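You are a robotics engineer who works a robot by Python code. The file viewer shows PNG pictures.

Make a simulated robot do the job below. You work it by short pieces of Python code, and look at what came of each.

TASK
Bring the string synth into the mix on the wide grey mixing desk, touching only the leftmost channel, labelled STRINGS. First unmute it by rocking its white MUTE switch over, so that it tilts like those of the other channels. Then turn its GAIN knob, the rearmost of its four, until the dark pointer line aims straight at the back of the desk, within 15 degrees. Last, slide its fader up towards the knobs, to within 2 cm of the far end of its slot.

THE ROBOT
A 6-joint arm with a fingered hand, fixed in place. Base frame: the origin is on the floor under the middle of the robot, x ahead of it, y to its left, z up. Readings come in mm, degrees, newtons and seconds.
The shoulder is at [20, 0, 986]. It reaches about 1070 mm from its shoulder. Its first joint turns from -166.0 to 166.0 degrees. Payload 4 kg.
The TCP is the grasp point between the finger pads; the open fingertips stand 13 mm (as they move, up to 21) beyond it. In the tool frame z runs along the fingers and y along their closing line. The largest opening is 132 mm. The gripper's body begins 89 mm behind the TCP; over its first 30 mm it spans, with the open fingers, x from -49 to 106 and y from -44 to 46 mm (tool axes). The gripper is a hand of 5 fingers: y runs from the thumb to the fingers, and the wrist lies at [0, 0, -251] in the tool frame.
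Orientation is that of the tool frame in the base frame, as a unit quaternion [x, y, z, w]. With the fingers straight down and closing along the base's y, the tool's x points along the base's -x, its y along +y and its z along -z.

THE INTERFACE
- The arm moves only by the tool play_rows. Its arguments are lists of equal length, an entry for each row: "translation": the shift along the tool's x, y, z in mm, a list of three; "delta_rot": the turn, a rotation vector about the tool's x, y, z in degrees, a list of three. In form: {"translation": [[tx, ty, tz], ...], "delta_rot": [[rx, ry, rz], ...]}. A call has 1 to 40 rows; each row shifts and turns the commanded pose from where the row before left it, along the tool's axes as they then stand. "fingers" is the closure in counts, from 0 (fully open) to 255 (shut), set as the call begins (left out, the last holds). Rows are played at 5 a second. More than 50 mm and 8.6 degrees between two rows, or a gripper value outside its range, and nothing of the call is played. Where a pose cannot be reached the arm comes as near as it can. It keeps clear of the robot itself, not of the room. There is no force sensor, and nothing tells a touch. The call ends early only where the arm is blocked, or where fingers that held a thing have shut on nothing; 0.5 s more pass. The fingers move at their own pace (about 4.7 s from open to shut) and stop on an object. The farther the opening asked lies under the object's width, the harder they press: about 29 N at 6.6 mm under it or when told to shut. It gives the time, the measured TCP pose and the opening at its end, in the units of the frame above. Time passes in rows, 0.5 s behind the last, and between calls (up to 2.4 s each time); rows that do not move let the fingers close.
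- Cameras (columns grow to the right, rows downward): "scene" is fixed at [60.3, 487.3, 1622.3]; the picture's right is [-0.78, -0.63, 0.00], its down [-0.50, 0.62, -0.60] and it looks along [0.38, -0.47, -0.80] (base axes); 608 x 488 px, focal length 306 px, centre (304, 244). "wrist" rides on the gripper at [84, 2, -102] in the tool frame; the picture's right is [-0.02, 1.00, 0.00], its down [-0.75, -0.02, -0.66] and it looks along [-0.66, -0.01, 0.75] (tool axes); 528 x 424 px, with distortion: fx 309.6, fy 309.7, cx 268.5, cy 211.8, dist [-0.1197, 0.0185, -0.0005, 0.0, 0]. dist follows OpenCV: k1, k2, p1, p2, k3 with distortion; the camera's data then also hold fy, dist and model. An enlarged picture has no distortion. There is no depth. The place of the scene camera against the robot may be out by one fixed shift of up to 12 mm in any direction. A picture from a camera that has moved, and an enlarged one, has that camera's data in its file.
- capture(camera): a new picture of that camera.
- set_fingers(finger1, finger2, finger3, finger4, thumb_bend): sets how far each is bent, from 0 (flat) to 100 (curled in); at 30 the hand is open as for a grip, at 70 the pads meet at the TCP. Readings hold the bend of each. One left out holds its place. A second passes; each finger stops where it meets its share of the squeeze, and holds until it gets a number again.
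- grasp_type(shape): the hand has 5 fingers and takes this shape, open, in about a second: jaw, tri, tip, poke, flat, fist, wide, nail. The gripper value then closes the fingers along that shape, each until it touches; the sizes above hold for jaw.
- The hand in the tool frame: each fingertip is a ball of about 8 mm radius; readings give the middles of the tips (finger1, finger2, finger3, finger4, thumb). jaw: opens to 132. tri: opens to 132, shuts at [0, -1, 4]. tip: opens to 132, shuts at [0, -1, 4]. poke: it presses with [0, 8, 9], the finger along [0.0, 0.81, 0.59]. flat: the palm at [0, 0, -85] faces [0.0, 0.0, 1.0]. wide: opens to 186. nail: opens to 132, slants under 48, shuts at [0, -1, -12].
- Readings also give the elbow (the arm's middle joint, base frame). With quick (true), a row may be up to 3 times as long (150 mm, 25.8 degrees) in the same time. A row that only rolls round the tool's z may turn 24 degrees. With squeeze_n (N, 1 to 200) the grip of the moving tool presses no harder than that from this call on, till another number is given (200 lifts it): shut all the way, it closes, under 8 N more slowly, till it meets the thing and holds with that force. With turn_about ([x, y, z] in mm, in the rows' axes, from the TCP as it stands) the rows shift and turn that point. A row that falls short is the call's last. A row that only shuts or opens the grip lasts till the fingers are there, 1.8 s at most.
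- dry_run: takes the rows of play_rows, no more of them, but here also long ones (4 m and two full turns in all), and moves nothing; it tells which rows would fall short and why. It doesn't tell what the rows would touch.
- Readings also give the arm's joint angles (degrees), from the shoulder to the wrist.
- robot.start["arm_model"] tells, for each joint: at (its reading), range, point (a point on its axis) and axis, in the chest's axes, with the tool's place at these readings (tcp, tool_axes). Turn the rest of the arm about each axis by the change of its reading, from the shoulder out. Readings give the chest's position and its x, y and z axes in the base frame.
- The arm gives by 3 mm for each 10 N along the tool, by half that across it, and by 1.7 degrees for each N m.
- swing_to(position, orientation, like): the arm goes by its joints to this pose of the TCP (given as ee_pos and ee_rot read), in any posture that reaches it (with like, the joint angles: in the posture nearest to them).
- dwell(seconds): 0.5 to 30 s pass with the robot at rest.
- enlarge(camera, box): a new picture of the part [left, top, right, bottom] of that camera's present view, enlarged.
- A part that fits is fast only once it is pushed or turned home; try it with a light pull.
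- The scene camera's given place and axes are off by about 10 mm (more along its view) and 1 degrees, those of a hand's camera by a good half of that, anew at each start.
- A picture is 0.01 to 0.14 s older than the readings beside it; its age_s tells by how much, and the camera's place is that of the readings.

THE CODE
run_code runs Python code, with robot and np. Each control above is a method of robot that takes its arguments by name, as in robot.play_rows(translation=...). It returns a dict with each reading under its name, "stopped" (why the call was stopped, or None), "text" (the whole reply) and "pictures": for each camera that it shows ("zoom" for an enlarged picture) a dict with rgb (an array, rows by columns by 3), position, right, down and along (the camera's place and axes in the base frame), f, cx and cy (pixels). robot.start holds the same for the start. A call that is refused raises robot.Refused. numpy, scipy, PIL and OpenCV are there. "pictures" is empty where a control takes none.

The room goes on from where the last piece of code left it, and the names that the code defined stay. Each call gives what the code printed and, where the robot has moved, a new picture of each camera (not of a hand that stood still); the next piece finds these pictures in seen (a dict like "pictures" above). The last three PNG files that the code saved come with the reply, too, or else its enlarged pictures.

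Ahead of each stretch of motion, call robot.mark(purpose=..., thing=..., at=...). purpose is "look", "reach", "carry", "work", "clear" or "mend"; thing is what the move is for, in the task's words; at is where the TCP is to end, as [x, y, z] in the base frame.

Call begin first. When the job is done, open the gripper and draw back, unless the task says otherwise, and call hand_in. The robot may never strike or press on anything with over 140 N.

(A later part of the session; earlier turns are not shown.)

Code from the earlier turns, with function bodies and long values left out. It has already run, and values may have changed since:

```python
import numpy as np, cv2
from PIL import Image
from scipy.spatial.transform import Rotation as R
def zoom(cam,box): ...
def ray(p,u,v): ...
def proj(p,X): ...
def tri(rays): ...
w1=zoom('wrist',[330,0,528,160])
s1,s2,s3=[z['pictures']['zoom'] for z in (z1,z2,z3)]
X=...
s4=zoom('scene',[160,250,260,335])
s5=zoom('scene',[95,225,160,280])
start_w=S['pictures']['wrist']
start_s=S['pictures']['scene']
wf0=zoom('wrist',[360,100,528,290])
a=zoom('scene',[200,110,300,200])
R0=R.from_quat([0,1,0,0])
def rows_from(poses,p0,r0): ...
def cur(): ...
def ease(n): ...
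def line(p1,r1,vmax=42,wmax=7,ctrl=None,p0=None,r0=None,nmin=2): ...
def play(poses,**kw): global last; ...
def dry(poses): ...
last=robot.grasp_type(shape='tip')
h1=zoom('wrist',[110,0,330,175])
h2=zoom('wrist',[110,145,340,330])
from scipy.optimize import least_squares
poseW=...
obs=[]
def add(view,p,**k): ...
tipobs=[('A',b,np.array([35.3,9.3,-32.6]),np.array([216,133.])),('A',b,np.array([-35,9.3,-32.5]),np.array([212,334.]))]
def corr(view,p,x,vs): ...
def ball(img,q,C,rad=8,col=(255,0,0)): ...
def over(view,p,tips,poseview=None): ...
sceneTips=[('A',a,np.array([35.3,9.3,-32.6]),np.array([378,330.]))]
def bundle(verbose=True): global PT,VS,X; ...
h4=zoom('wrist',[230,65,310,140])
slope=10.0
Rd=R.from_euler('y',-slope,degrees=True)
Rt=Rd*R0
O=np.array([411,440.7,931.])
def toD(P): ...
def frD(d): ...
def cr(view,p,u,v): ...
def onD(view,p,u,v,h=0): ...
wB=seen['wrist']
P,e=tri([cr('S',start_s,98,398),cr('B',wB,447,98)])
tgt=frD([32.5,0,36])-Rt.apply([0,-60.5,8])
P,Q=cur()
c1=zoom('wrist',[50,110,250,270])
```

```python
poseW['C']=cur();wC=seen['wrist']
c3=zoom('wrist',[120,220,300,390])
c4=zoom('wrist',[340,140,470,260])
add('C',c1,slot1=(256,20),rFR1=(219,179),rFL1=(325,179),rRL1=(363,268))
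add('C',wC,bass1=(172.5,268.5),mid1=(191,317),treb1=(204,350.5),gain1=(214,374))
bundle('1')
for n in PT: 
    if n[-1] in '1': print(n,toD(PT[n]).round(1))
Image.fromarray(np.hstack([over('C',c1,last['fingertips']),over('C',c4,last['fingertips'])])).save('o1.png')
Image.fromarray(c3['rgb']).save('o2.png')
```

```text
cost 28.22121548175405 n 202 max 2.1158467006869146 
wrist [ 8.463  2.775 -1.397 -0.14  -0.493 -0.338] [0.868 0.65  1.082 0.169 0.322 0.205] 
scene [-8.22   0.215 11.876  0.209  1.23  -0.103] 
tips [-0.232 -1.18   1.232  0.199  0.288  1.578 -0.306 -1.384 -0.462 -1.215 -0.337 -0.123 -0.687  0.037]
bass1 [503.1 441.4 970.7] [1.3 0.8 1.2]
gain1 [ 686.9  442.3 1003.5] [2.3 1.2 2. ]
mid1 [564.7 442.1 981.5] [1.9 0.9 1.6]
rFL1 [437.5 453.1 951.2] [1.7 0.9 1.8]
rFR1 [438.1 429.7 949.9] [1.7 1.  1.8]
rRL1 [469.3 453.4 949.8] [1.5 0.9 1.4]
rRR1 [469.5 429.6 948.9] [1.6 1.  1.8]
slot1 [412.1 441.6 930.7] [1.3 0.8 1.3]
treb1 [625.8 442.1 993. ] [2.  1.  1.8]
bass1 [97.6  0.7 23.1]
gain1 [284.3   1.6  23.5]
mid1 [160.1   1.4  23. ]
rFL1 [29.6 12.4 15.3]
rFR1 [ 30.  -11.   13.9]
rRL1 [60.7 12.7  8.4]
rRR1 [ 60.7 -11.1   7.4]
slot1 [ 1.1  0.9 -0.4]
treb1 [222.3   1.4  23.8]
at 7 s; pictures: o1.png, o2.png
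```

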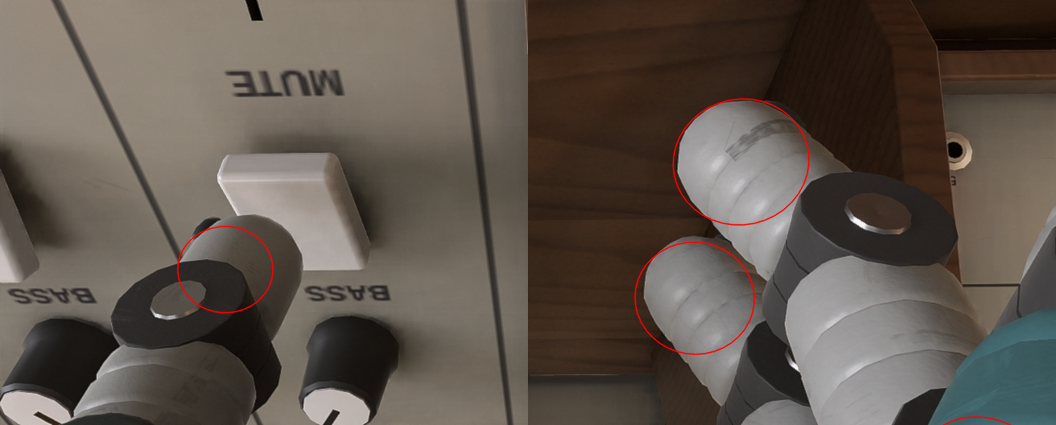

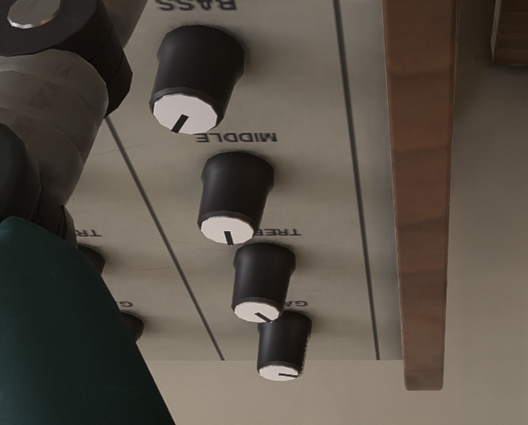

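```python
P,Q=cur()
tgt=frD([34,0,17.3])-Q.apply([0,-60.3,2.8])
robot.mark(purpose='work',thing='STRINGS MUTE switch',at=[float(v) for v in tgt])
play(line(tgt,Q,vmax=6.5))
P,Q=cur();print([toD(P+Q.apply(t)).round(1) for t in last['fingertips']])
d1=zoom('wrist',[0,110,220,290])
```

```text
time: 9.1
ee_pos: [439.6, 502.1, 958.5]
ee_rot: [0.001, 0.996, -0.008, 0.09]
width: 100.9
shape: tip
bend: [1.0, 40.0, 40.0, 1.0, 40.0]
fingertips: [[34.9, 103.0, -11.4], [12.0, 58.1, 4.4], [-12.0, 57.7, 4.3], [-34.6, 103.5, -12.8], [-0.3, -60.5, 3.7]]
joint angles: [-55.6, 35.3, 0.0, 82.0, 16.6, 56.6, -48.7]
elbow: [186.5, 243.7, 1331.0]
joints allow a turn about the tool's z of: [220.0, -120.0]
chest position: [-0.7, 0.6, 984.3]
chest axes: [[1.0, 0.0, 0.0002], [0.0, 1.0, 0.0001], [-0.0002, -0.0001, 1.0]]
[array([ -2. , 164.6,  31.7]), array([ 21. , 119.4,  16.7]), array([ 45., 119.,  17.]), array([ 67.5, 165.1,  33.4]), array([33.2,  0.8, 19.4])]
at 9 s; pictures: scene, wrist, 033_zoom.png
```

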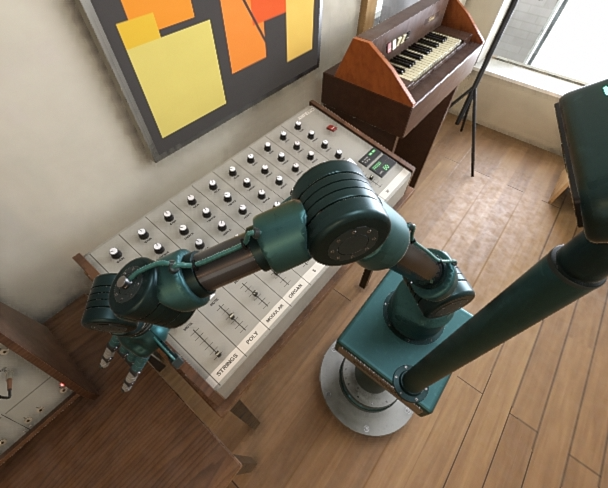

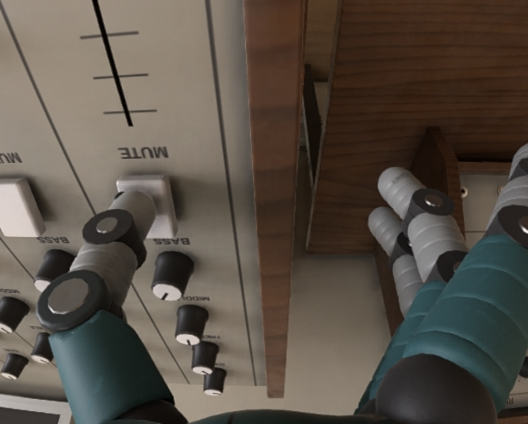

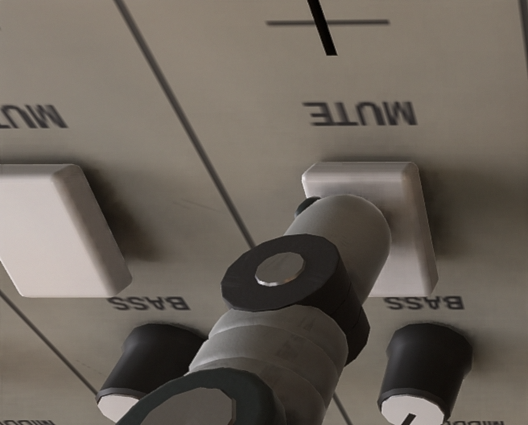

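```python
poseW['D']=cur()
def ang(view,p,c,e,h=23):
    d=onD(view,p,*e,h)-onD(view,p,*c,h);return np.degrees(np.arctan2(d[1],d[0])),np.linalg.norm(d)
print(ang('S',s5,(179,230.5),(145,241.5)),ang('B',h2,(376,389),(392,392)),ang('C',c3,(278,373.5),(297,375.5)))
print('top dia',np.linalg.norm(onD('B',h2,342,87,23)-onD('B',h2,394,87,23)),'shoulder',np.linalg.norm(onD('B',h2,339,80,20)-onD('B',h2,400,80,20)),'base',np.linalg.norm(onD('B',h2,335,52,2)-onD('B',h2,405,52,2)))
G=np.array([284,1.3,0])
def Ryaw(a): return Rd*R.from_euler('z',a,degrees=True)*R0
for a0 in (35,-35):
    dry([(frD(G+[0,0,20]),Ryaw(a0))])
```

```text
(np.float64(67.78057155366554), np.float64(8.714913042880696)) (np.float64(69.9228748918645), np.float64(8.897629419634505)) (np.float64(73.63809892864087), np.float64(8.708233629091714))
top dia 17.94486352656658 shoulder 21.20857559386593 base 25.74617393340405
would fall short: row 1 (row 1: the arm is stretched; short by 22.0 mm and 3.0 degrees; another posture of the arm reaches the last pose)
fingertips at the last pose, as now bent (base frame): [[601.0, 505.0, 993.0], [648.0, 481.0, 983.0], [667.0, 495.0, 987.0], [657.0, 545.0, 1004.0], [725.0, 391.0, 997.0]]
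would fall short: row 1 (row 1: the arm is stretched; short by 24.0 mm and 3.0 degrees; another posture of the arm reaches the last pose)
fingertips at the last pose, as now bent (base frame): [[717.0, 545.0, 1013.0], [713.0, 495.0, 995.0], [732.0, 482.0, 998.0], [773.0, 505.0, 1024.0], [656.0, 391.0, 985.0]]
at 9 s; pictures: scene, wrist
```

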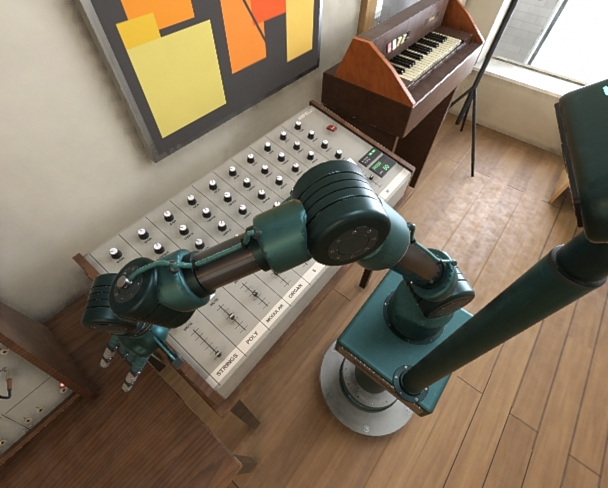

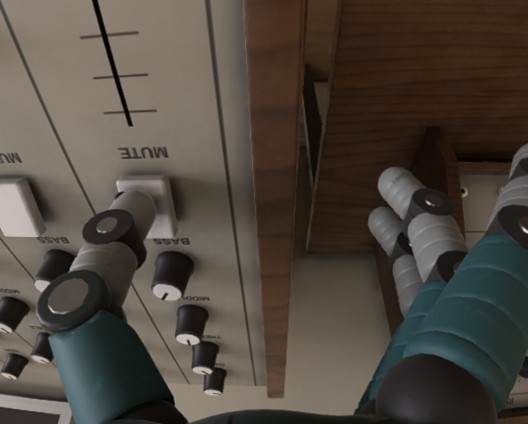

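```python
print('painting corner',tri([cr('S',start_s,155,161),cr('A',start_w,288,322)]))
def grip_pose(yaw,lean,n,phi=-25,cy=2.5):
    # lean fixed in the hand: wrist shifted along tool direction phi
    dl=np.array([np.cos(np.radians(phi)),np.sin(np.radians(phi)),0])
    Rl=R.from_rotvec(np.radians(lean)*np.cross([0,0,-1],dl))
    Q=Ryaw(yaw)*Rl
    return frD(G+[0,0,n])-Q.apply([0,cy,4.0]),Q
for lean in (8,10,12,14):
    for yaw,n in ((45,45),(45,14),(10,14),(-25,14),(-25,45)):
        p,q=grip_pose(yaw,lean,n)
        T,D=rows_from([(p,q)],*cur());t=robot.dry_run(translation=T,delta_rot=D)['text'].split('\n')[0]
        print(lean,yaw,n,round(np.linalg.norm(p+q.apply([0,0,-251])-[20,0,985])),t[:110])
```

```text
painting corner (array([ 883.881,  178.97 , 1012.628]), [3.802479976497557, 3.8024799764974158])
8 45 45 786 every row is in reach
8 45 14 780 every row is in reach
8 10 14 771 every row is in reach
8 -25 14 776 every row is in reach
8 -25 45 783 every row is in reach
10 45 45 779 every row is in reach
10 45 14 773 every row is in reach
10 10 14 763 every row is in reach
10 -25 14 769 every row is in reach
10 -25 45 775 every row is in reach
12 45 45 772 every row is in reach
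12 45 14 766 every row is in reach
12 10 14 754 every row is in reach
12 -25 14 762 every row is in reach
12 -25 45 768 every row is in reach
14 45 45 765 every row is in reach
14 45 14 759 every row is in reach
14 10 14 745 every row is in reach
14 -25 14 755 every row is in reach
14 -25 45 761 every row is in reach
at 9 s; pictures: scene, wrist
```

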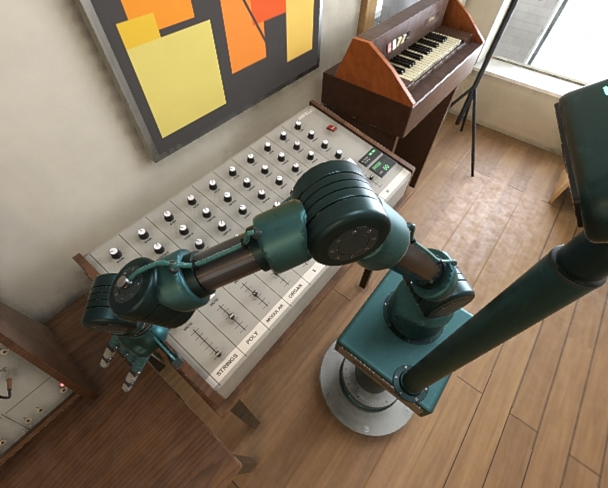

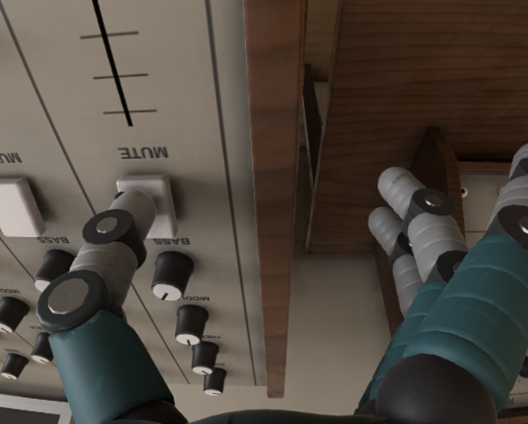

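```python
nD=Rd.apply([0,0,1])
p,q=grip_pose(45,8,44)
P,Q=cur()
poses=line(p,q,vmax=38,wmax=6,ctrl=[P+95*nD,p+45*nD-Rd.apply([45,0,0])])
for pp,qq in poses: print(toD(pp).round(0),[round(toD(pp+qq.apply(t))[2]) for t in last['fingertips']])
T,D=rows_from(poses,P,Q);t=robot.dry_run(translation=T,delta_rot=D)['text'];print(t)
if t.startswith('every'):
    robot.mark(purpose='reach',thing='STRINGS GAIN knob',at=[float(v) for v in p])
    play(poses,fingers=165)
    P,Q=cur();print([(toD(P+Q.apply(t))-G).round(1) for t in last['fingertips']])
    e1=zoom('wrist',[160,70,380,250])
    e2=zoom('scene',[70,205,170,290])
```

```text
[33. 61. 26.] [36, 21, 21, 38, 24]
[35. 61. 39.] [49, 34, 34, 51, 36]
[45. 58. 57.] [67, 52, 53, 70, 53]
[66. 52. 73.] [84, 68, 69, 87, 68]
[95. 43. 83.] [95, 79, 80, 99, 78]
[129.  34.  87.] [100, 84, 85, 105, 82]
[164.  24.  87.] [100, 84, 85, 106, 81]
[198.  16.  83.] [96, 80, 82, 103, 76]
[228.   8.  76.] [89, 73, 76, 97, 69]
[254.   3.  67.] [80, 65, 67, 89, 60]
[272.   0.  58.] [71, 56, 59, 81, 51]
[282.  -1.  51.] [64, 48, 51, 74, 44]
[286.  -1.  48.] [61, 45, 48, 71, 41]
every row is in reach
fingertips at the last pose, as now bent (base frame): [[587.0, 484.0, 1020.0], [638.0, 471.0, 1012.0], [654.0, 488.0, 1018.0], [633.0, 533.0, 1038.0], [730.0, 396.0, 1023.0]]
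time: 12.0
ee_pos: [686.2, 438.3, 1023.6]
ee_rot: [-0.385, 0.913, 0.024, 0.129]
width: 46.0
shape: tip
bend: [1.0, 56.0, 56.0, 1.0, 56.0]
fingertips: [[35.2, 101.7, -11.8], [12.4, 31.2, 5.6], [-11.8, 31.6, 5.2], [-34.6, 103.2, -12.5], [0.5, -33.4, 3.0]]
joint angles: [-33.3, 49.8, 0.0, 43.9, 0.0, 71.1, -102.5]
elbow: [332.8, 206.6, 1247.9]
joints allow a turn about the tool's z of: [270.0, -70.0]
chest position: [-0.5, 0.6, 984.3]
chest axes: [[1.0, 0.0, 0.0], [0.0, 1.0, 0.0], [0.0, 0.0, 1.0]]
[array([-94.3,  41.5,  57.3]), array([-27.5,  10.4,  38.3]), array([-10.8,  27.5,  42. ]), array([-46.3,  91.1,  67.5]), array([ 26.6, -27.1,  38.1])]
at 12 s; pictures: scene, wrist, 061_zoom.png, 062_zoom.png
```

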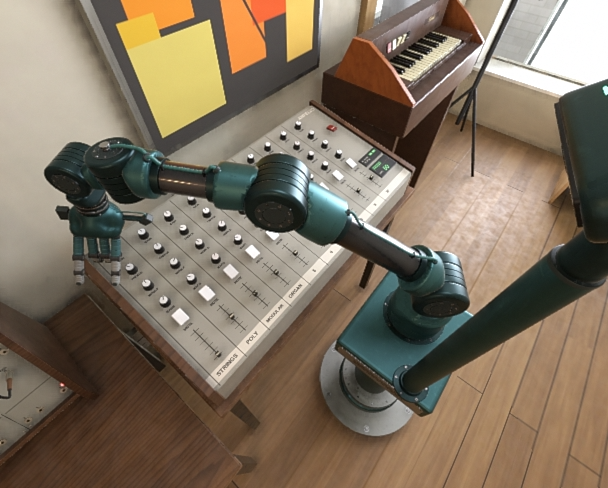

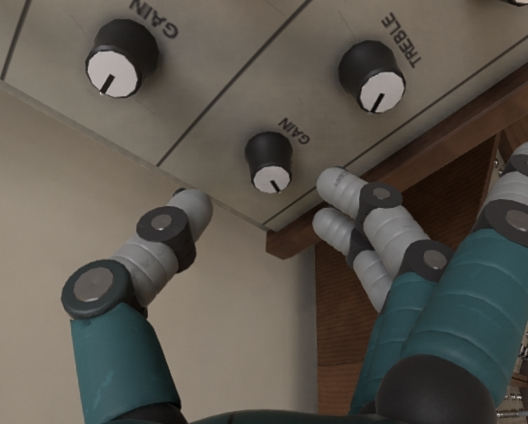

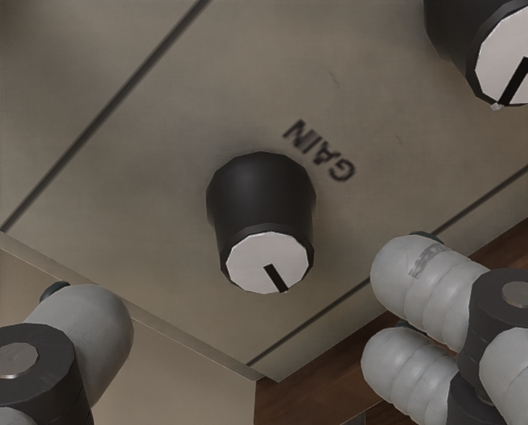

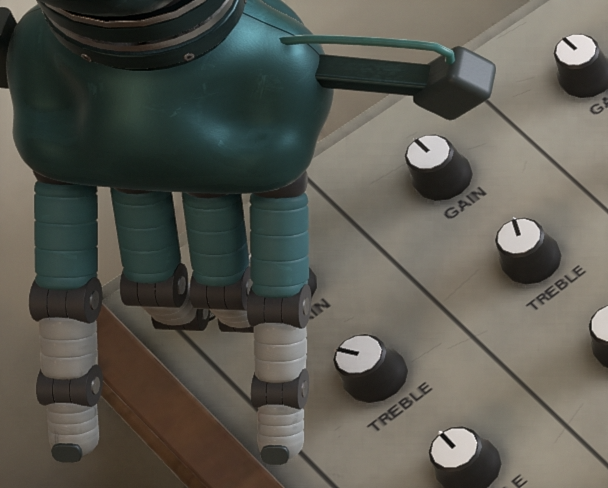

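```python
poseW['E']=cur();wE=seen['wrist']
add('E',e1,gain1=(267.5,263.5))
add('E',wE,treb1=(383,93),gain2=(112.5,74))
tipobs.append(('C',c4,np.array([12,58,4.4]),np.array([214,163.])));tipobs.append(('C',c4,np.array([-12,58,4.4]),np.array([170,290.])))
tipobs.append(('E',e1,np.array([12,31.4,5.2]),np.array([413,276.])));tipobs.append(('E',e1,np.array([-12,31.4,5.2]),np.array([398,363.])))
bundle(False)
for n in PT: 
    if n[-1] in '12': print(n,toD(PT[n]).round(1))
print(ang('E',e1,(268,265),(286,291),toD(PT['gain1'])[2]))
Image.fromarray(over('E',e1,last['fingertips'])).save('o1.png')
Image.fromarray(over('S',e2,last['fingertips'],'E')).save('o2.png')
Image.fromarray(zoom('scene',[160,250,260,335])['rgb']).save('o3.png')
```

```text
cost 32.01258728691972 n 222 max 2.0732828612116956 
wrist [ 8.293  2.722 -2.406 -0.088 -0.161 -0.128] [0.643 0.531 0.86  0.166 0.186 0.151] 
scene [-3.468  2.215 13.211  0.103  1.633 -0.341] 
tips [-0.165 -1.263  1.636 -0.175  0.825  1.436 -0.309 -1.509 -0.29  -1.345 -0.037 -0.214 -0.299  0.004 -0.256 -0.249 -0.053  0.824 -0.223 -0.074 -0.045  0.776]
bass1 [96.4 -0.2 23.6]
bass2 [ 96.2 -79.8  23.1]
gain1 [281.9   0.   23.6]
gain2 [281.8 -80.   23.9]
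mid1 [158.4   0.3  23.5]
mid2 [158.3 -79.8  23.2]
rFL1 [28.5 11.7 16.2]
rFL2 [ 24.8 -68.1   7.8]
rFR1 [ 28.7 -11.6  14.9]
rFR2 [ 25.  -91.9   7. ]
rRL1 [59.4 11.9  9.1]
rRL2 [ 56.6 -68.3  15.8]
rRR1 [ 59.4 -11.9   8.1]
rRR2 [ 56.9 -92.2  14.5]
slot1 [-0.1  0.4  0.7]
slot2 [ -0.  -79.7   0.1]
treb1 [219.8   0.1  24.3]
treb2 [221.4 -80.   22.8]
(np.float64(70.7965803235384), np.float64(9.081776535141877))
at 12 s; pictures: o1.png, o2.png, o3.png
```

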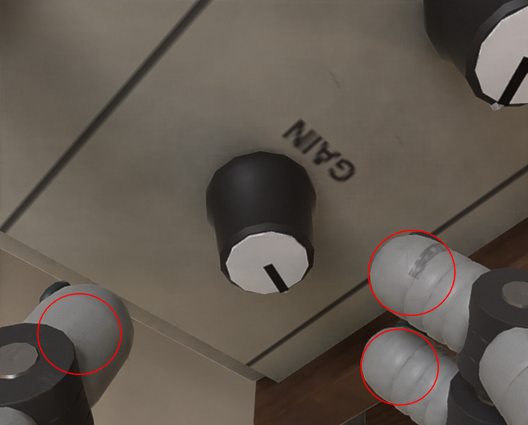

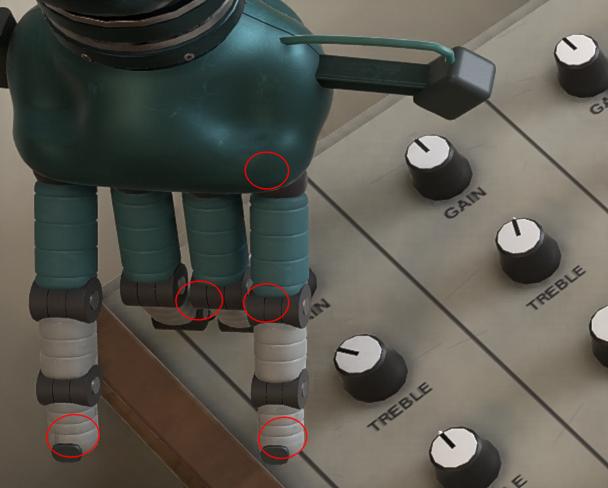

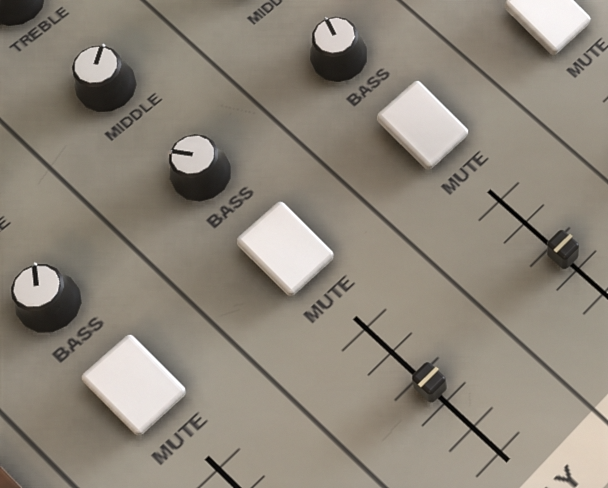

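```python
G=np.array([282.0,0.0,0])
p,q=grip_pose(45,8,13.5,cy=2.2)
robot.mark(purpose='reach',thing='STRINGS GAIN knob',at=[float(v) for v in p])
play(line(p,q,vmax=11),fingers=190)
P,Q=cur();print(P-p,[(toD(P+Q.apply(t))-G).round(1) for t in last['fingertips']])
f0=zoom('wrist',[180,110,360,270])
if np.linalg.norm(P-p)<2.5 and not last['stopped']:
    last=robot.play_rows(translation=[[0,0,0]],delta_rot=[[0,0,0]],fingers=255,squeeze_n=20);print(last['text'])
    P,Q=cur();print(P-p,[(toD(P+Q.apply(t))-G).round(1) for t in last['fingertips']])
    f1=zoom('wrist',[180,110,360,270])
```

```text
time: 13.1
ee_pos: [687.1, 439.2, 996.9]
ee_rot: [-0.386, 0.913, 0.018, 0.128]
width: 32.6
shape: tip
bend: [2.0, 60.0, 60.0, 2.0, 60.0]
fingertips: [[35.2, 101.7, -11.8], [11.5, 24.6, 4.5], [-11.4, 25.6, 4.9], [-35.0, 102.0, -12.3], [0.3, -26.3, 3.4]]
joint angles: [-33.8, 50.2, 0.0, 47.3, 1.8, 67.7, -103.8]
elbow: [333.3, 210.5, 1244.8]
joints allow a turn about the tool's z of: [270.0, -70.0]
chest position: [-0.5, 0.6, 984.3]
chest axes: [[1.0, 0.0, 0.0], [0.0, 1.0, 0.0], [0.0, 0.0, 1.0]]
[ 0.046  0.57  -0.375] [array([-96.2,  43.6,  30.1]), array([-24. ,   8.3,  12.5]), array([-8.6, 25.1, 15.1]), array([-47.2,  92.9,  39.6]), array([ 20. , -19.7,  12. ])]
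time: 14.9
ee_pos: [687.2, 439.3, 996.4]
ee_rot: [-0.386, 0.914, 0.018, 0.127]
width: 13.7
shape: tip
bend: [11.0, 68.0, 68.0, 10.0, 65.0]
fingertips: [[34.7, 94.0, -6.0], [12.6, 11.7, 5.0], [-11.6, 12.6, 5.0], [-34.5, 93.7, -4.9], [0.0, -16.4, 1.7]]
joint angles: [-33.7, 50.2, 0.0, 47.3, 1.8, 67.7, -103.8]
elbow: [333.3, 210.5, 1244.8]
joints allow a turn about the tool's z of: [270.0, -70.0]
chest position: [-0.5, 0.6, 984.3]
chest axes: [[1.0, 0.0, 0.0], [0.0, 1.0, 0.0], [0.0, 0.0, 1.0]]
[ 0.146  0.67  -0.875] [array([-90. ,  39.5,  23.6]), array([-15.6,  -1.4,  10.6]), array([ 0.8, 16.2, 13.7]), array([-41.2,  87.9,  31.2]), array([ 13.1, -12.7,  13.8])]
at 15 s; pictures: scene, wrist, 066_zoom.png, 068_zoom.png
```

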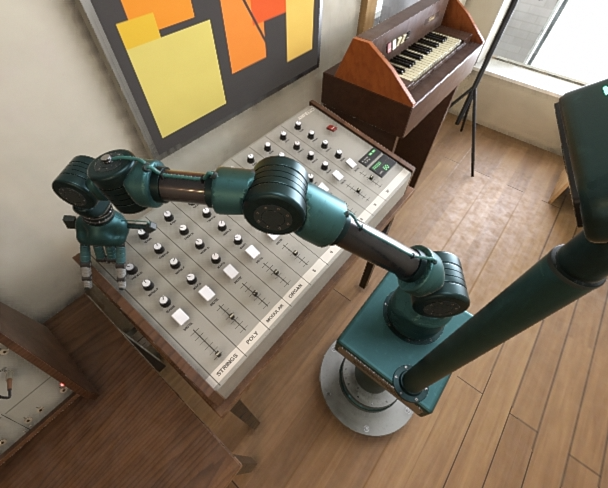

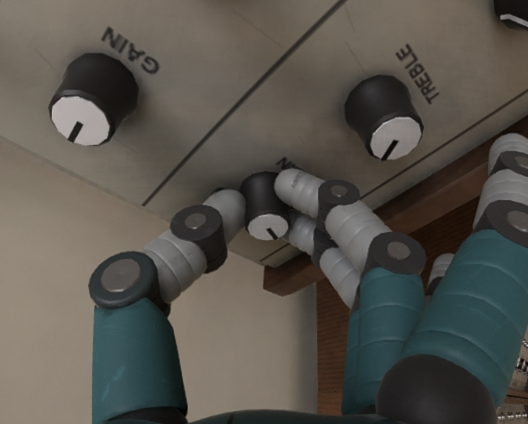

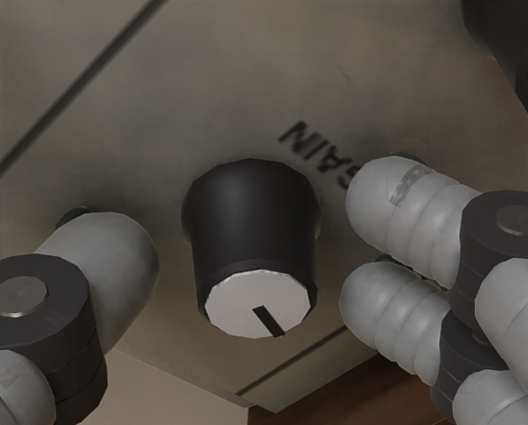

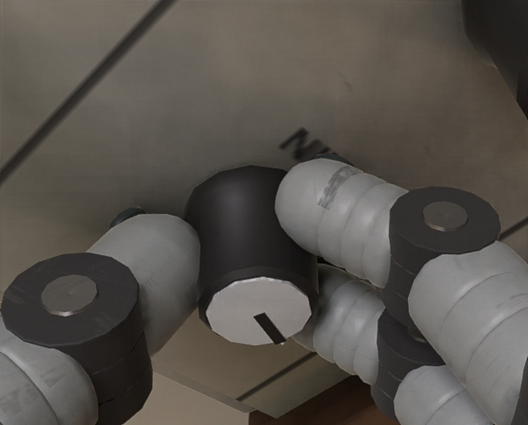

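```python
poseW['F']=cur();wF=seen['wrist']
for nm,rs in [('in',[cr('C',c3,405,389),cr('B',wB,316.5,333),cr('F',wF,263.5,288.5),cr('E',wE,267,252)]),('out',[cr('C',c3,441,389),cr('B',wB,330.5,333),cr('F',wF,281,296),cr('E',wE,284,260)])]:
    Pp,e=tri(rs);print(nm,toD(Pp),np.round(e,1))
print(ang('F',f1,(258,315),(282,342),23.6))
P,Q=cur();C=frD(G)
def turn(deg,n):
    P,Q=cur();out=[]
    for s in ease(n):
        rr=R.from_rotvec(np.radians(deg*s)*nD);out.append((C+rr.apply(P-C),rr*Q))
    return out
poses=turn(-71,15)
for pp,qq in poses: print((toD(pp+qq.apply(last['fingertips'][0]))-G).round(0),(toD(pp+qq.apply(last['fingertips'][3]))-G).round(0))
dry(poses)
Image.fromarray(over('F',wF,last['fingertips'])).save('o1.png')
Image.fromarray(over('S',zoom('scene',[70,225,150,305]),last['fingertips'],'F')).save('o2.png')
```

```text
in [341.776  56.142  10.153] [1.  1.1 0.3 0.3]
out [342.932  74.692   9.688] [0.9 1.3 0.5 0.3]
(np.float64(72.1329074830051), np.float64(8.971104775153194))
[-90.  41.  24.] [-40.  88.  31.]
[-88.  44.  24.] [-36.  90.  31.]
[-85.  50.  24.] [-31.  92.  31.]
[-80.  57.  24.] [-22.  94.  31.]
[-74.  65.  24.] [-12.  96.  31.]
[-66.  73.  24.] [-1. 97. 31.]
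[-56.  81.  24.] [11. 96. 31.]
[-45.  88.  24.] [24. 94. 31.]
[-33.  92.  24.] [35. 90. 31.]
[-22.  96.  24.] [46. 86. 31.]
[-12.  98.  24.] [54. 80. 31.]
[-4. 98. 24.] [61. 75. 31.]
[ 3. 98. 24.] [66. 71. 31.]
[ 7. 98. 24.] [69. 68. 31.]
[ 8. 98. 24.] [70. 68. 31.]
every row is in reach
fingertips at the last pose, as now bent (base frame): [[693.0, 538.0, 1003.0], [681.0, 454.0, 989.0], [702.0, 444.0, 996.0], [753.0, 507.0, 1023.0], [679.0, 423.0, 991.0]]
at 15 s; pictures: scene, wrist, o1.png, o2.png
```

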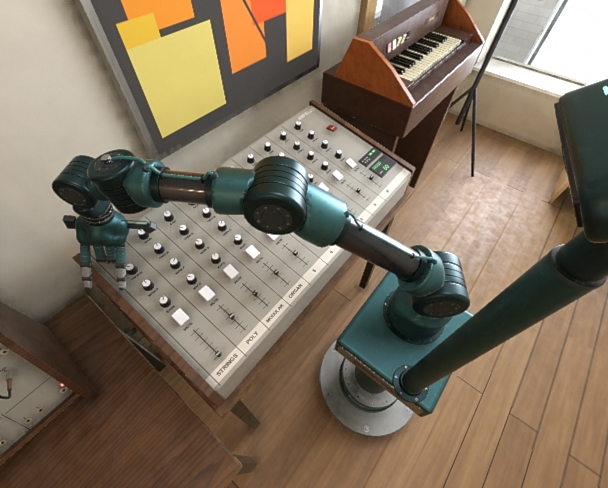

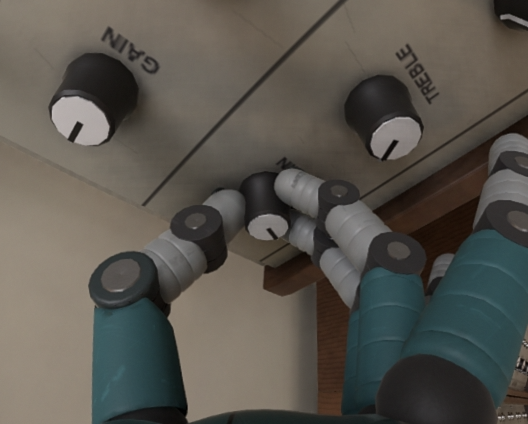

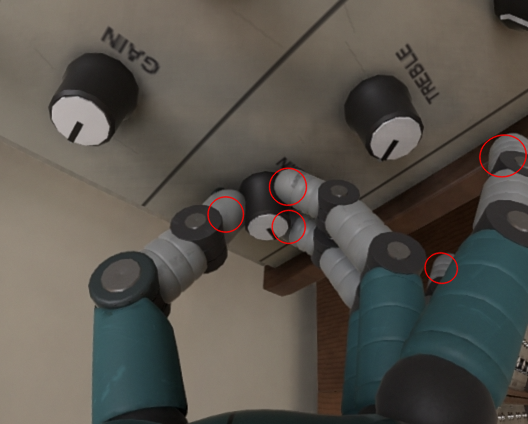

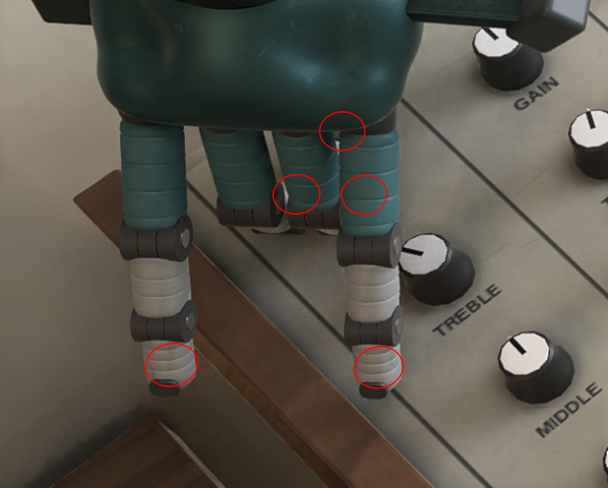

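```python
poses=turn(-72,15)
robot.mark(purpose='work',thing='STRINGS GAIN knob',at=[float(v) for v in poses[-1][0]])
play(poses)
poseW['G']=cur()
P,Q=cur();print([(toD(P+Q.apply(t))-G).round(1) for t in last['fingertips']])
g1=zoom('wrist',[200,150,340,270])
```

```text
time: 18.4
ee_pos: [682.3, 437.2, 1000.9]
ee_rot: [0.216, 0.966, 0.044, 0.137]
width: 10.3
shape: tip
bend: [51.0, 68.0, 64.0, 25.0, 66.0]
fingertips: [[35.0, 37.6, 11.9], [12.6, 11.7, 5.0], [-11.7, 17.5, 6.5], [-34.3, 78.0, 3.8], [0.5, -13.9, 2.8]]
joint angles: [-38.9, 51.1, 0.0, 45.3, 24.8, 67.9, -50.3]
elbow: [315.9, 236.8, 1235.3]
joints allow a turn about the tool's z of: [220.0, -120.0]
chest position: [-0.8, 0.3, 984.3]
chest axes: [[1.0, 0.0, 0.0003], [0.0, 1.0, 0.0003], [-0.0003, -0.0003, 1.0]]
[array([-16.9,  45.8,   9.4]), array([-8.5, 12.6, 16.5]), array([16. ,  7.4, 17.6]), array([61.6, 52.3, 26.7]), array([ -8.7, -15.8,  17.9])]
at 18 s; pictures: scene, wrist, 074_zoom.png
```

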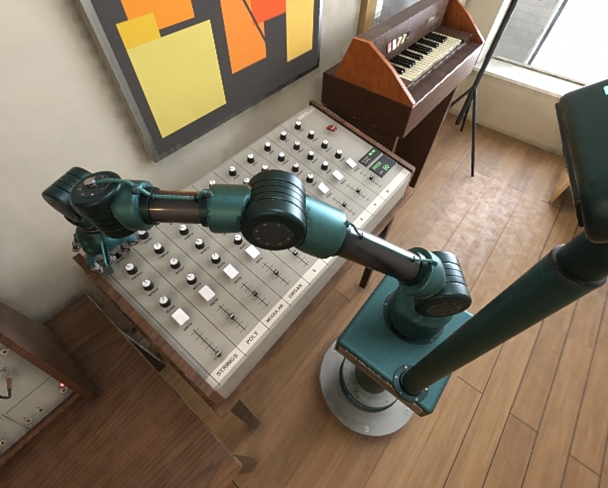

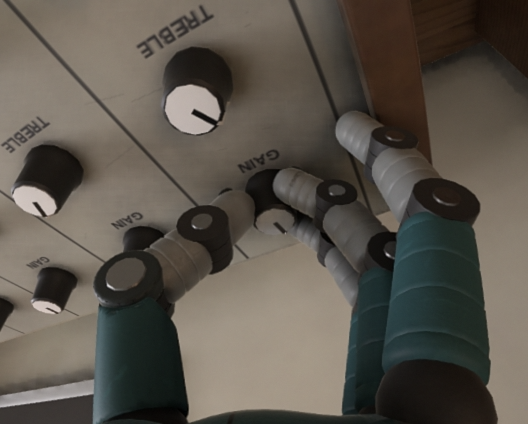

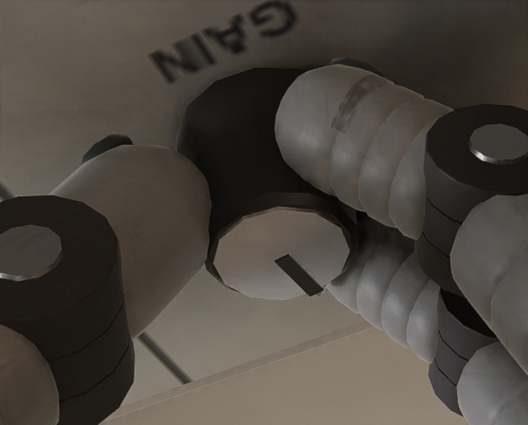

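```python
wG=seen['wrist']
g2=zoom('wrist',[130,30,270,150])
print('gain',ang('G',g1,(279,256),(318,292),23.6),onD('G',g1,281,253,23.6))
print('treble before',ang('S',s5,(322,369),(290,362),23.6),ang('F',wF,(397,139),(385,159),23.6),'now',ang('G',wG,(193,110),(217,123),23.6))
```

```text
gain (np.float64(8.615928397342172), np.float64(9.434741808691967)) [284.191   0.682  23.6  ]
treble before (np.float64(29.678966283395088), np.float64(8.748511086574663)) (np.float64(31.83049312869841), np.float64(8.862857735026655)) now (np.float64(27.995801737984), np.float64(8.857690973177885))
at 18 s; pictures: 076_zoom.png
```

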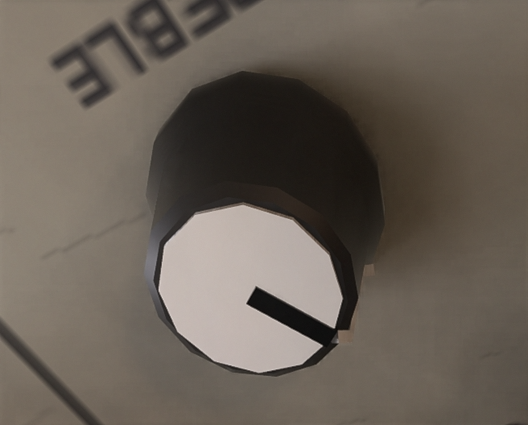

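```python
cmdP,cmdQ=poses[-1]
P,Q=cur();print(toD(P)-toD(cmdP),np.degrees(Rd.inv().apply((Q*cmdQ.inv()).as_rotvec())))
robot.mark(purpose='mend',thing='idle fingers off the panel at the GAIN knob',at=[float(v) for v in cmdP])
last=robot.set_fingers(finger1=0,finger4=0);print(last['text'])
poseW['H']=cur()
P,Q=cur();print(toD(P)-toD(cmdP),np.degrees(Rd.inv().apply((Q*cmdQ.inv()).as_rotvec())))
print([(toD(P+Q.apply(t))-G).round(1) for t in last['fingertips']])
g3=zoom('wrist',[200,150,340,270])
```

```text
[-1.773 -1.773  5.283] [1.52  1.491 1.635]
time: 19.5
ee_pos: [682.5, 438.8, 998.7]
ee_rot: [0.224, 0.963, 0.042, 0.141]
width: 46.8
shape: fingers
bend: [52.0, 68.0, 65.0, 1.0, 66.0]
fingertips: [[34.7, 35.4, 11.1], [12.3, 11.9, 4.5], [-11.8, 16.0, 7.2], [-35.0, 100.4, -11.0], [0.0, -15.1, 2.6]]
joint angles: [-39.4, 51.5, 0.0, 44.8, 26.9, 67.7, -50.7]
elbow: [315.2, 243.5, 1236.7]
chest position: [-0.8, 0.4, 984.3]
chest axes: [[1.0, 0.0, 0.0003], [0.0, 1.0, 0.0002], [-0.0003, -0.0002, 1.0]]
[-1.958 -0.173  3.081] [1.174 1.083 0.671]
[array([-16.9,  45.4,   7.5]), array([-8.1, 14.3, 14.7]), array([15.5,  7.3, 14.7]), array([71. , 72.3, 40.9]), array([ -9.2, -15.4,  15.9])]
at 20 s; pictures: scene, wrist, 078_zoom.png
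```

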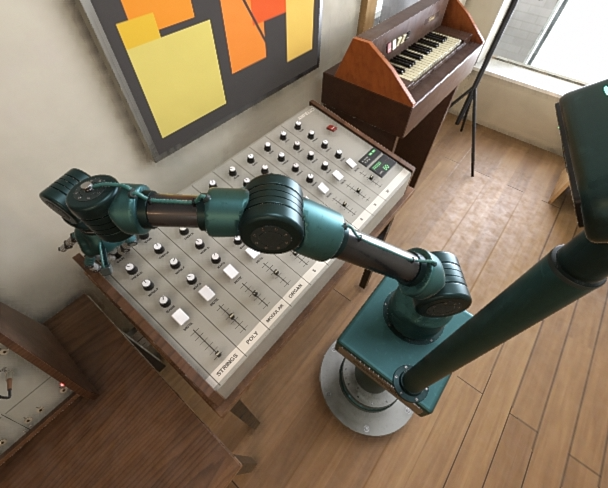

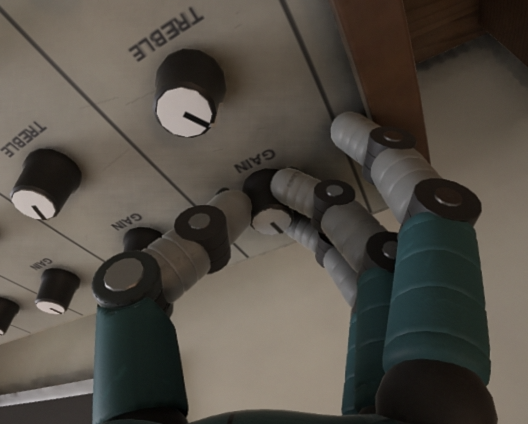

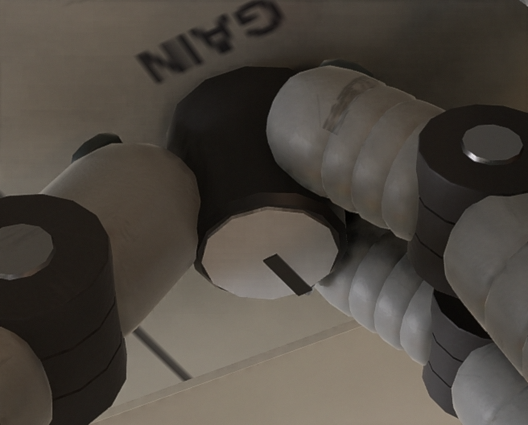

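```python
print('gain',ang('H',g3,(269,258),(306,291),23.6))
poses=[(pp+nD*h,qq) for (pp,qq),h in zip(turn(-7,3),(3,4.3,4.3))]
robot.mark(purpose='work',thing='STRINGS GAIN knob',at=[float(v) for v in poses[-1][0]-3*nD])
play(poses)
poseW['I']=cur()
P,Q=cur();print([(toD(P+Q.apply(t))-G).round(1) for t in last['fingertips']])
g4=zoom('wrist',[200,150,340,270])
```

```text
gain (np.float64(7.713559594201919), np.float64(8.674694288996193))
time: 20.4
ee_pos: [682.7, 439.8, 1000.9]
ee_rot: [0.285, 0.947, 0.044, 0.142]
width: 44.6
shape: fingers
bend: [54.0, 69.0, 65.0, 0.0, 65.0]
fingertips: [[34.4, 32.2, 9.9], [12.6, 9.9, 5.2], [-12.0, 14.9, 6.5], [-35.4, 102.3, -12.1], [-0.3, -15.9, 2.1]]
joint angles: [-40.3, 53.1, 0.0, 41.4, 32.7, 69.4, -48.6]
elbow: [316.2, 252.1, 1225.1]
joints allow a turn about the tool's z of: [240.0, -120.0]
chest position: [-0.7, 0.5, 984.3]
chest axes: [[1.0, 0.0, 0.0002], [0.0, 1.0, 0.0001], [-0.0002, -0.0001, 1.0]]
[array([-11.9,  45. ,  10.6]), array([-6.7, 14.3, 15.9]), array([16.6,  4.9, 17.5]), array([81.5, 64.8, 44.4]), array([-10.5, -14.3,  18.5])]
at 20 s; pictures: scene, wrist, 081_zoom.png
```

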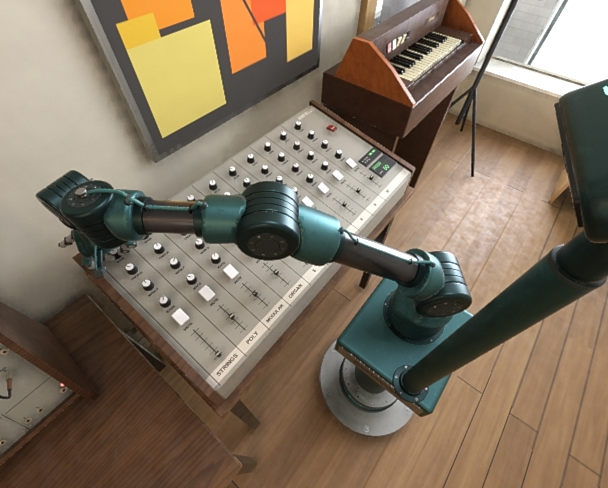

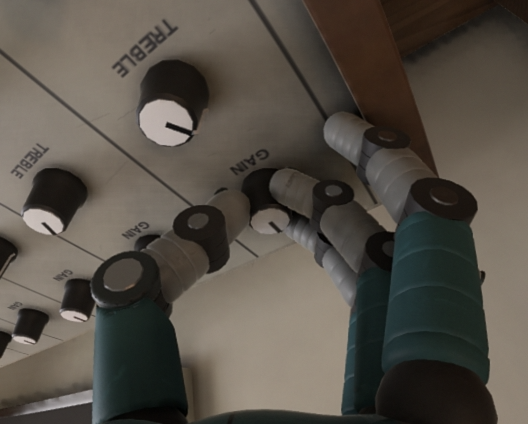

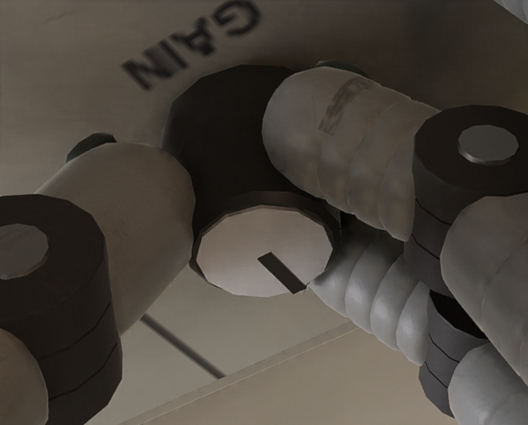

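```python
print('gain',ang('I',g4,(264,256),(300,290),23.6))
robot.mark(purpose='clear',thing='STRINGS GAIN knob',at=[float(v) for v in cur()[0]])
last=robot.set_fingers(finger1=58,finger2=58,finger3=58,thumb_bend=58);print(last['text'])
poseW['J']=cur()
P,Q=cur();print([(toD(P+Q.apply(t))-G).round(1) for t in last['fingertips']])
g5=zoom('wrist',[200,150,340,270])
k1=zoom('scene',[185,320,240,370])
```

```text
gain (np.float64(-0.6906505124715226), np.float64(8.834086001739788))
time: 21.7
ee_pos: [684.4, 439.2, 999.3]
ee_rot: [0.288, 0.945, 0.039, 0.151]
width: 57.3
shape: fingers
bend: [54.0, 58.0, 57.0, 0.0, 58.0]
fingertips: [[35.5, 34.4, 6.4], [12.2, 27.8, 4.6], [-12.0, 27.3, 7.4], [-35.3, 105.3, -14.7], [-0.3, -28.9, 1.6]]
joint angles: [-40.9, 53.7, 0.0, 40.5, 36.1, 68.9, -50.9]
elbow: [313.1, 257.8, 1223.2]
chest position: [-0.5, 0.6, 984.3]
chest axes: [[1.0, 0.0, 0.0], [0.0, 1.0, 0.0001], [0.0, -0.0001, 1.0]]
[array([-10.2,  46.7,  11.4]), array([ 5.1, 28.3, 15.6]), array([25.1, 14.4, 15.7]), array([84.3, 66.6, 45.6]), array([-16.4, -25.7,  16.3])]
at 22 s; pictures: scene, wrist, 084_zoom.png, 085_zoom.png
```

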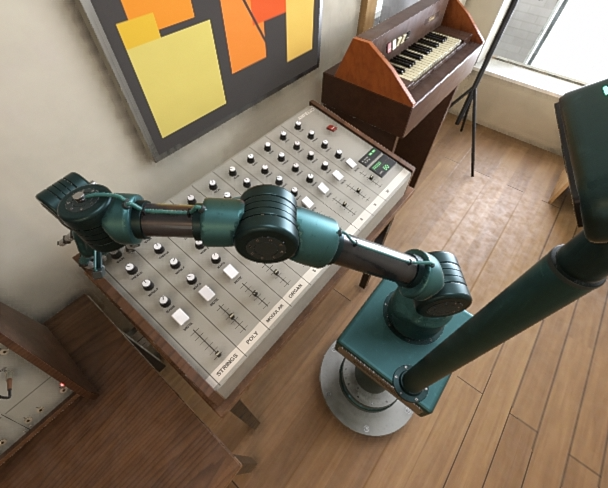

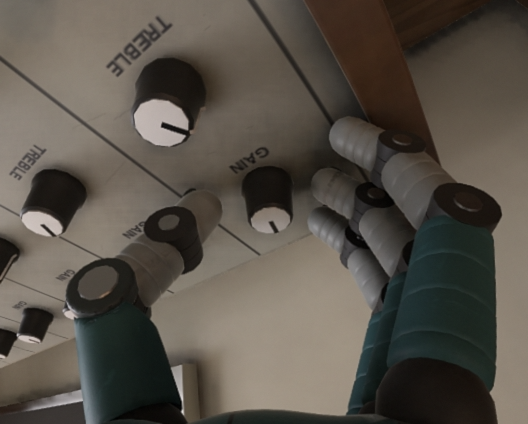

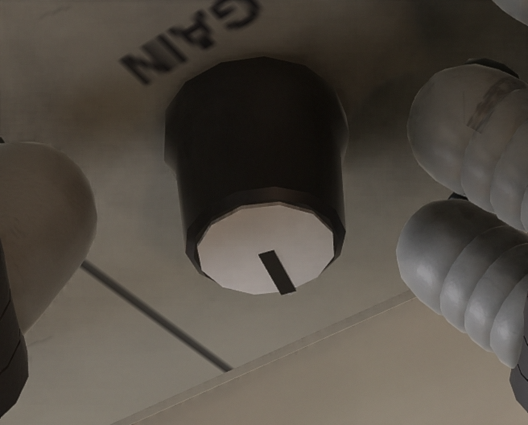

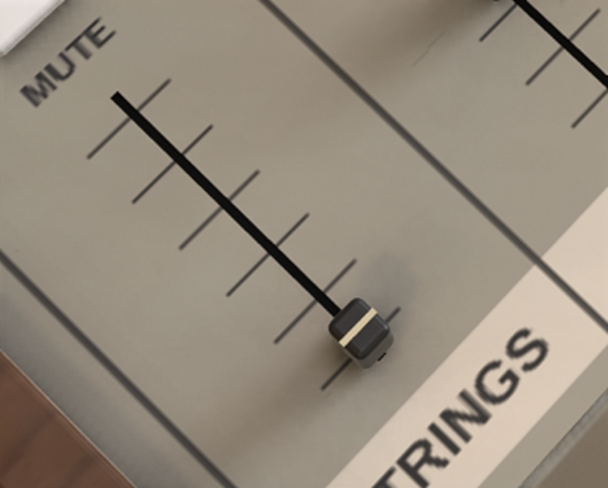

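```python
wJ=seen['wrist']
print('gain',ang('J',g5,(266,252),(288.5,292),23.6),'line',ang('J',wJ,(0,57),(258,253),0))
add('J',g5,gain1=(265,249));add('J',wJ,treb1=(161,123),treb2=(42,223))
bundle(False)
for n in ('gain1','treb1','treb2','slot1'): print(n,toD(PT[n]).round(1))
P,Q=cur()
for h in (23.6,14): print('knob axis in tool',Q.inv().apply(PT['gain1']-(23.6-h)*nD-P))
print('direct',onD('J',g5,265,249,23.6))
print('yaw/lean',(Rd.inv()*Q*R0.inv()).as_euler('ZYX',degrees=True))
Image.fromarray(over('J',zoom('wrist',[170,100,400,290]),last['fingertips'])).save('o1.png')
```

```text
gain (np.float64(-14.932493355939638), np.float64(8.989747921500907)) line (np.float64(0.08848186107679853), np.float64(156.3387664061006))
cost 34.70773444297744 n 234 max 2.0817652127710615 
wrist [ 8.327  2.273 -2.223 -0.113 -0.285 -0.254] [0.509 0.477 0.786 0.16  0.168 0.13 ] 
scene [-5.138  0.452 12.67   0.177  1.487 -0.215] 
tips [-0.311 -1.118  2.074 -0.249  0.958  1.301  0.038 -1.545 -0.056 -1.395  0.107 -0.287 -0.221 -0.094 -0.015 -0.324  0.1    0.732  0.014 -0.187  0.113  0.655]
gain1 [282.8   0.4  23.7]
treb1 [220.7   0.4  24.2]
treb2 [221.3 -79.5  23.7]
slot1 [0.2 0.2 0.6]
knob axis in tool [-0.834  2.748 -3.692]
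knob axis in tool [0.336 2.117 5.816]
direct [282.979   0.274  23.6  ]
yaw/lean [-34.064  -7.003   3.798]
at 22 s; pictures: o1.png
```

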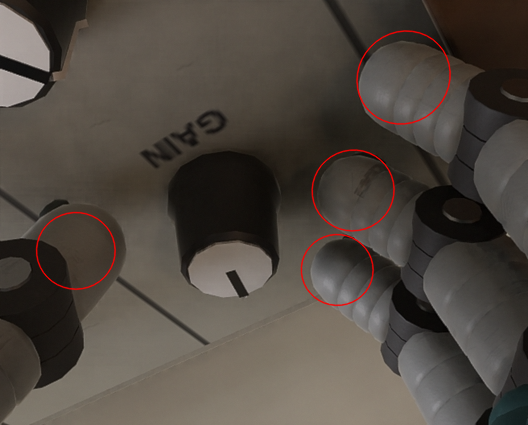

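```python
G=np.array([282.8,0.3,0]);C=frD(G)
robot.mark(purpose='mend',thing='STRINGS GAIN knob',at=[float(v) for v in cur()[0]])
last=robot.set_fingers(finger1=67,finger2=68,finger3=68,thumb_bend=67);print(last['text'])
poseW['K']=cur()
P,Q=cur();print([(toD(P+Q.apply(t))-G).round(1) for t in last['fingertips']])
g6=zoom('wrist',[200,150,340,270])
```

```text
time: 23.1
ee_pos: [684.0, 439.6, 999.6]
ee_rot: [0.289, 0.945, 0.038, 0.151]
width: 41.9
shape: fingers
bend: [57.0, 66.0, 66.0, 0.0, 68.0]
fingertips: [[34.9, 29.0, 6.9], [11.4, 13.1, 5.9], [-11.9, 14.5, 7.0], [-35.3, 105.3, -14.7], [0.0, -15.8, 4.2]]
joint angles: [-40.9, 53.7, 0.0, 40.3, 36.3, 69.0, -51.1]
elbow: [317.4, 256.6, 1219.2]
chest position: [-0.5, 0.6, 984.3]
chest axes: [[1.0, 0.0, 0.0], [0.0, 1.0, 0.0], [0.0, 0.0, 1.0]]
[array([-13.7,  42. ,  10.9]), array([-3.3, 15.7, 13.7]), array([16.7,  3.9, 15.6]), array([83.3, 66.6, 45.7]), array([-10.2, -14.6,  15. ])]
at 23 s; pictures: scene, wrist, 089_zoom.png
```

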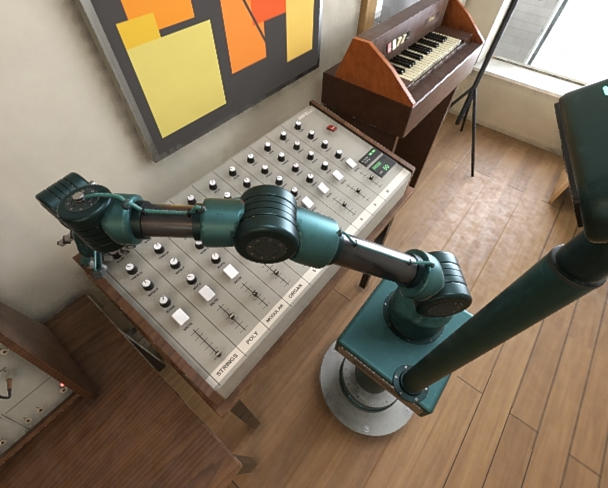

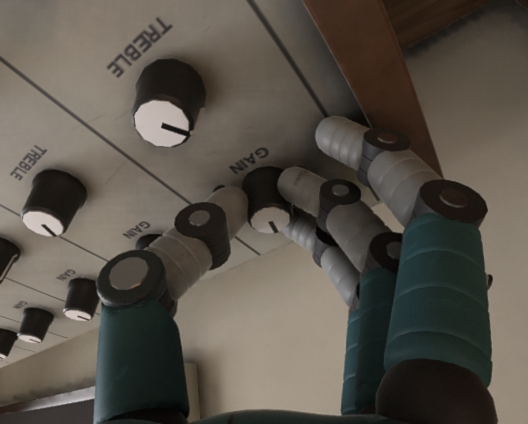

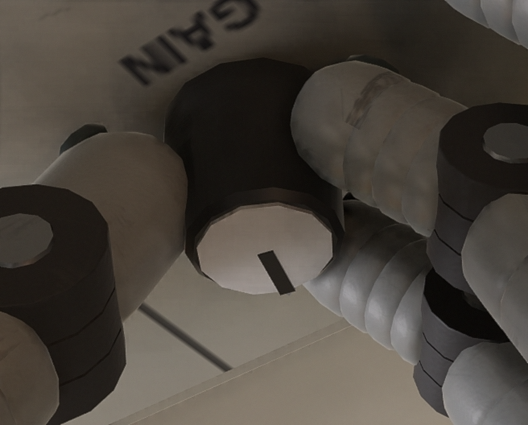

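```python
print('gain',ang('K',g6,(265,252),(287.5,293),23.6))
poses=turn(16,5)
robot.mark(purpose='mend',thing='STRINGS GAIN knob',at=[float(v) for v in poses[-1][0]])
play(poses)
poseW['L']=cur()
P,Q=cur();print(P-poses[-1][0],[(toD(P+Q.apply(t))-G).round(1) for t in last['fingertips']])
g7=zoom('wrist',[200,150,340,270])
```

```text
gain (np.float64(-15.332407550690812), np.float64(9.258634817922747))
time: 24.5
ee_pos: [684.7, 439.3, 998.8]
ee_rot: [0.152, 0.976, 0.034, 0.151]
width: 42.3
shape: fingers
bend: [57.0, 67.0, 66.0, 0.0, 67.0]
fingertips: [[34.9, 29.0, 6.9], [12.4, 13.0, 5.3], [-11.9, 14.8, 5.5], [-35.3, 105.3, -14.7], [0.1, -17.4, 2.2]]
joint angles: [-39.3, 50.8, 0.0, 46.3, 25.8, 65.9, -58.0]
elbow: [313.8, 238.2, 1239.9]
joints allow a turn about the tool's z of: [230.0, -110.0]
chest position: [-0.5, 0.6, 984.3]
chest axes: [[1.0, 0.0, 0.0], [0.0, 1.0, 0.0], [0.0, 0.0, 1.0]]
[ 0.242  0.207 -0.881] [array([-24.7,  36.8,   9.9]), array([-8.5, 14.6, 13.3]), array([15. ,  8.8, 16.2]), array([61.6, 87.3, 44.5]), array([ -6.5, -18.2,  16. ])]
at 25 s; pictures: scene, wrist, 092_zoom.png
```

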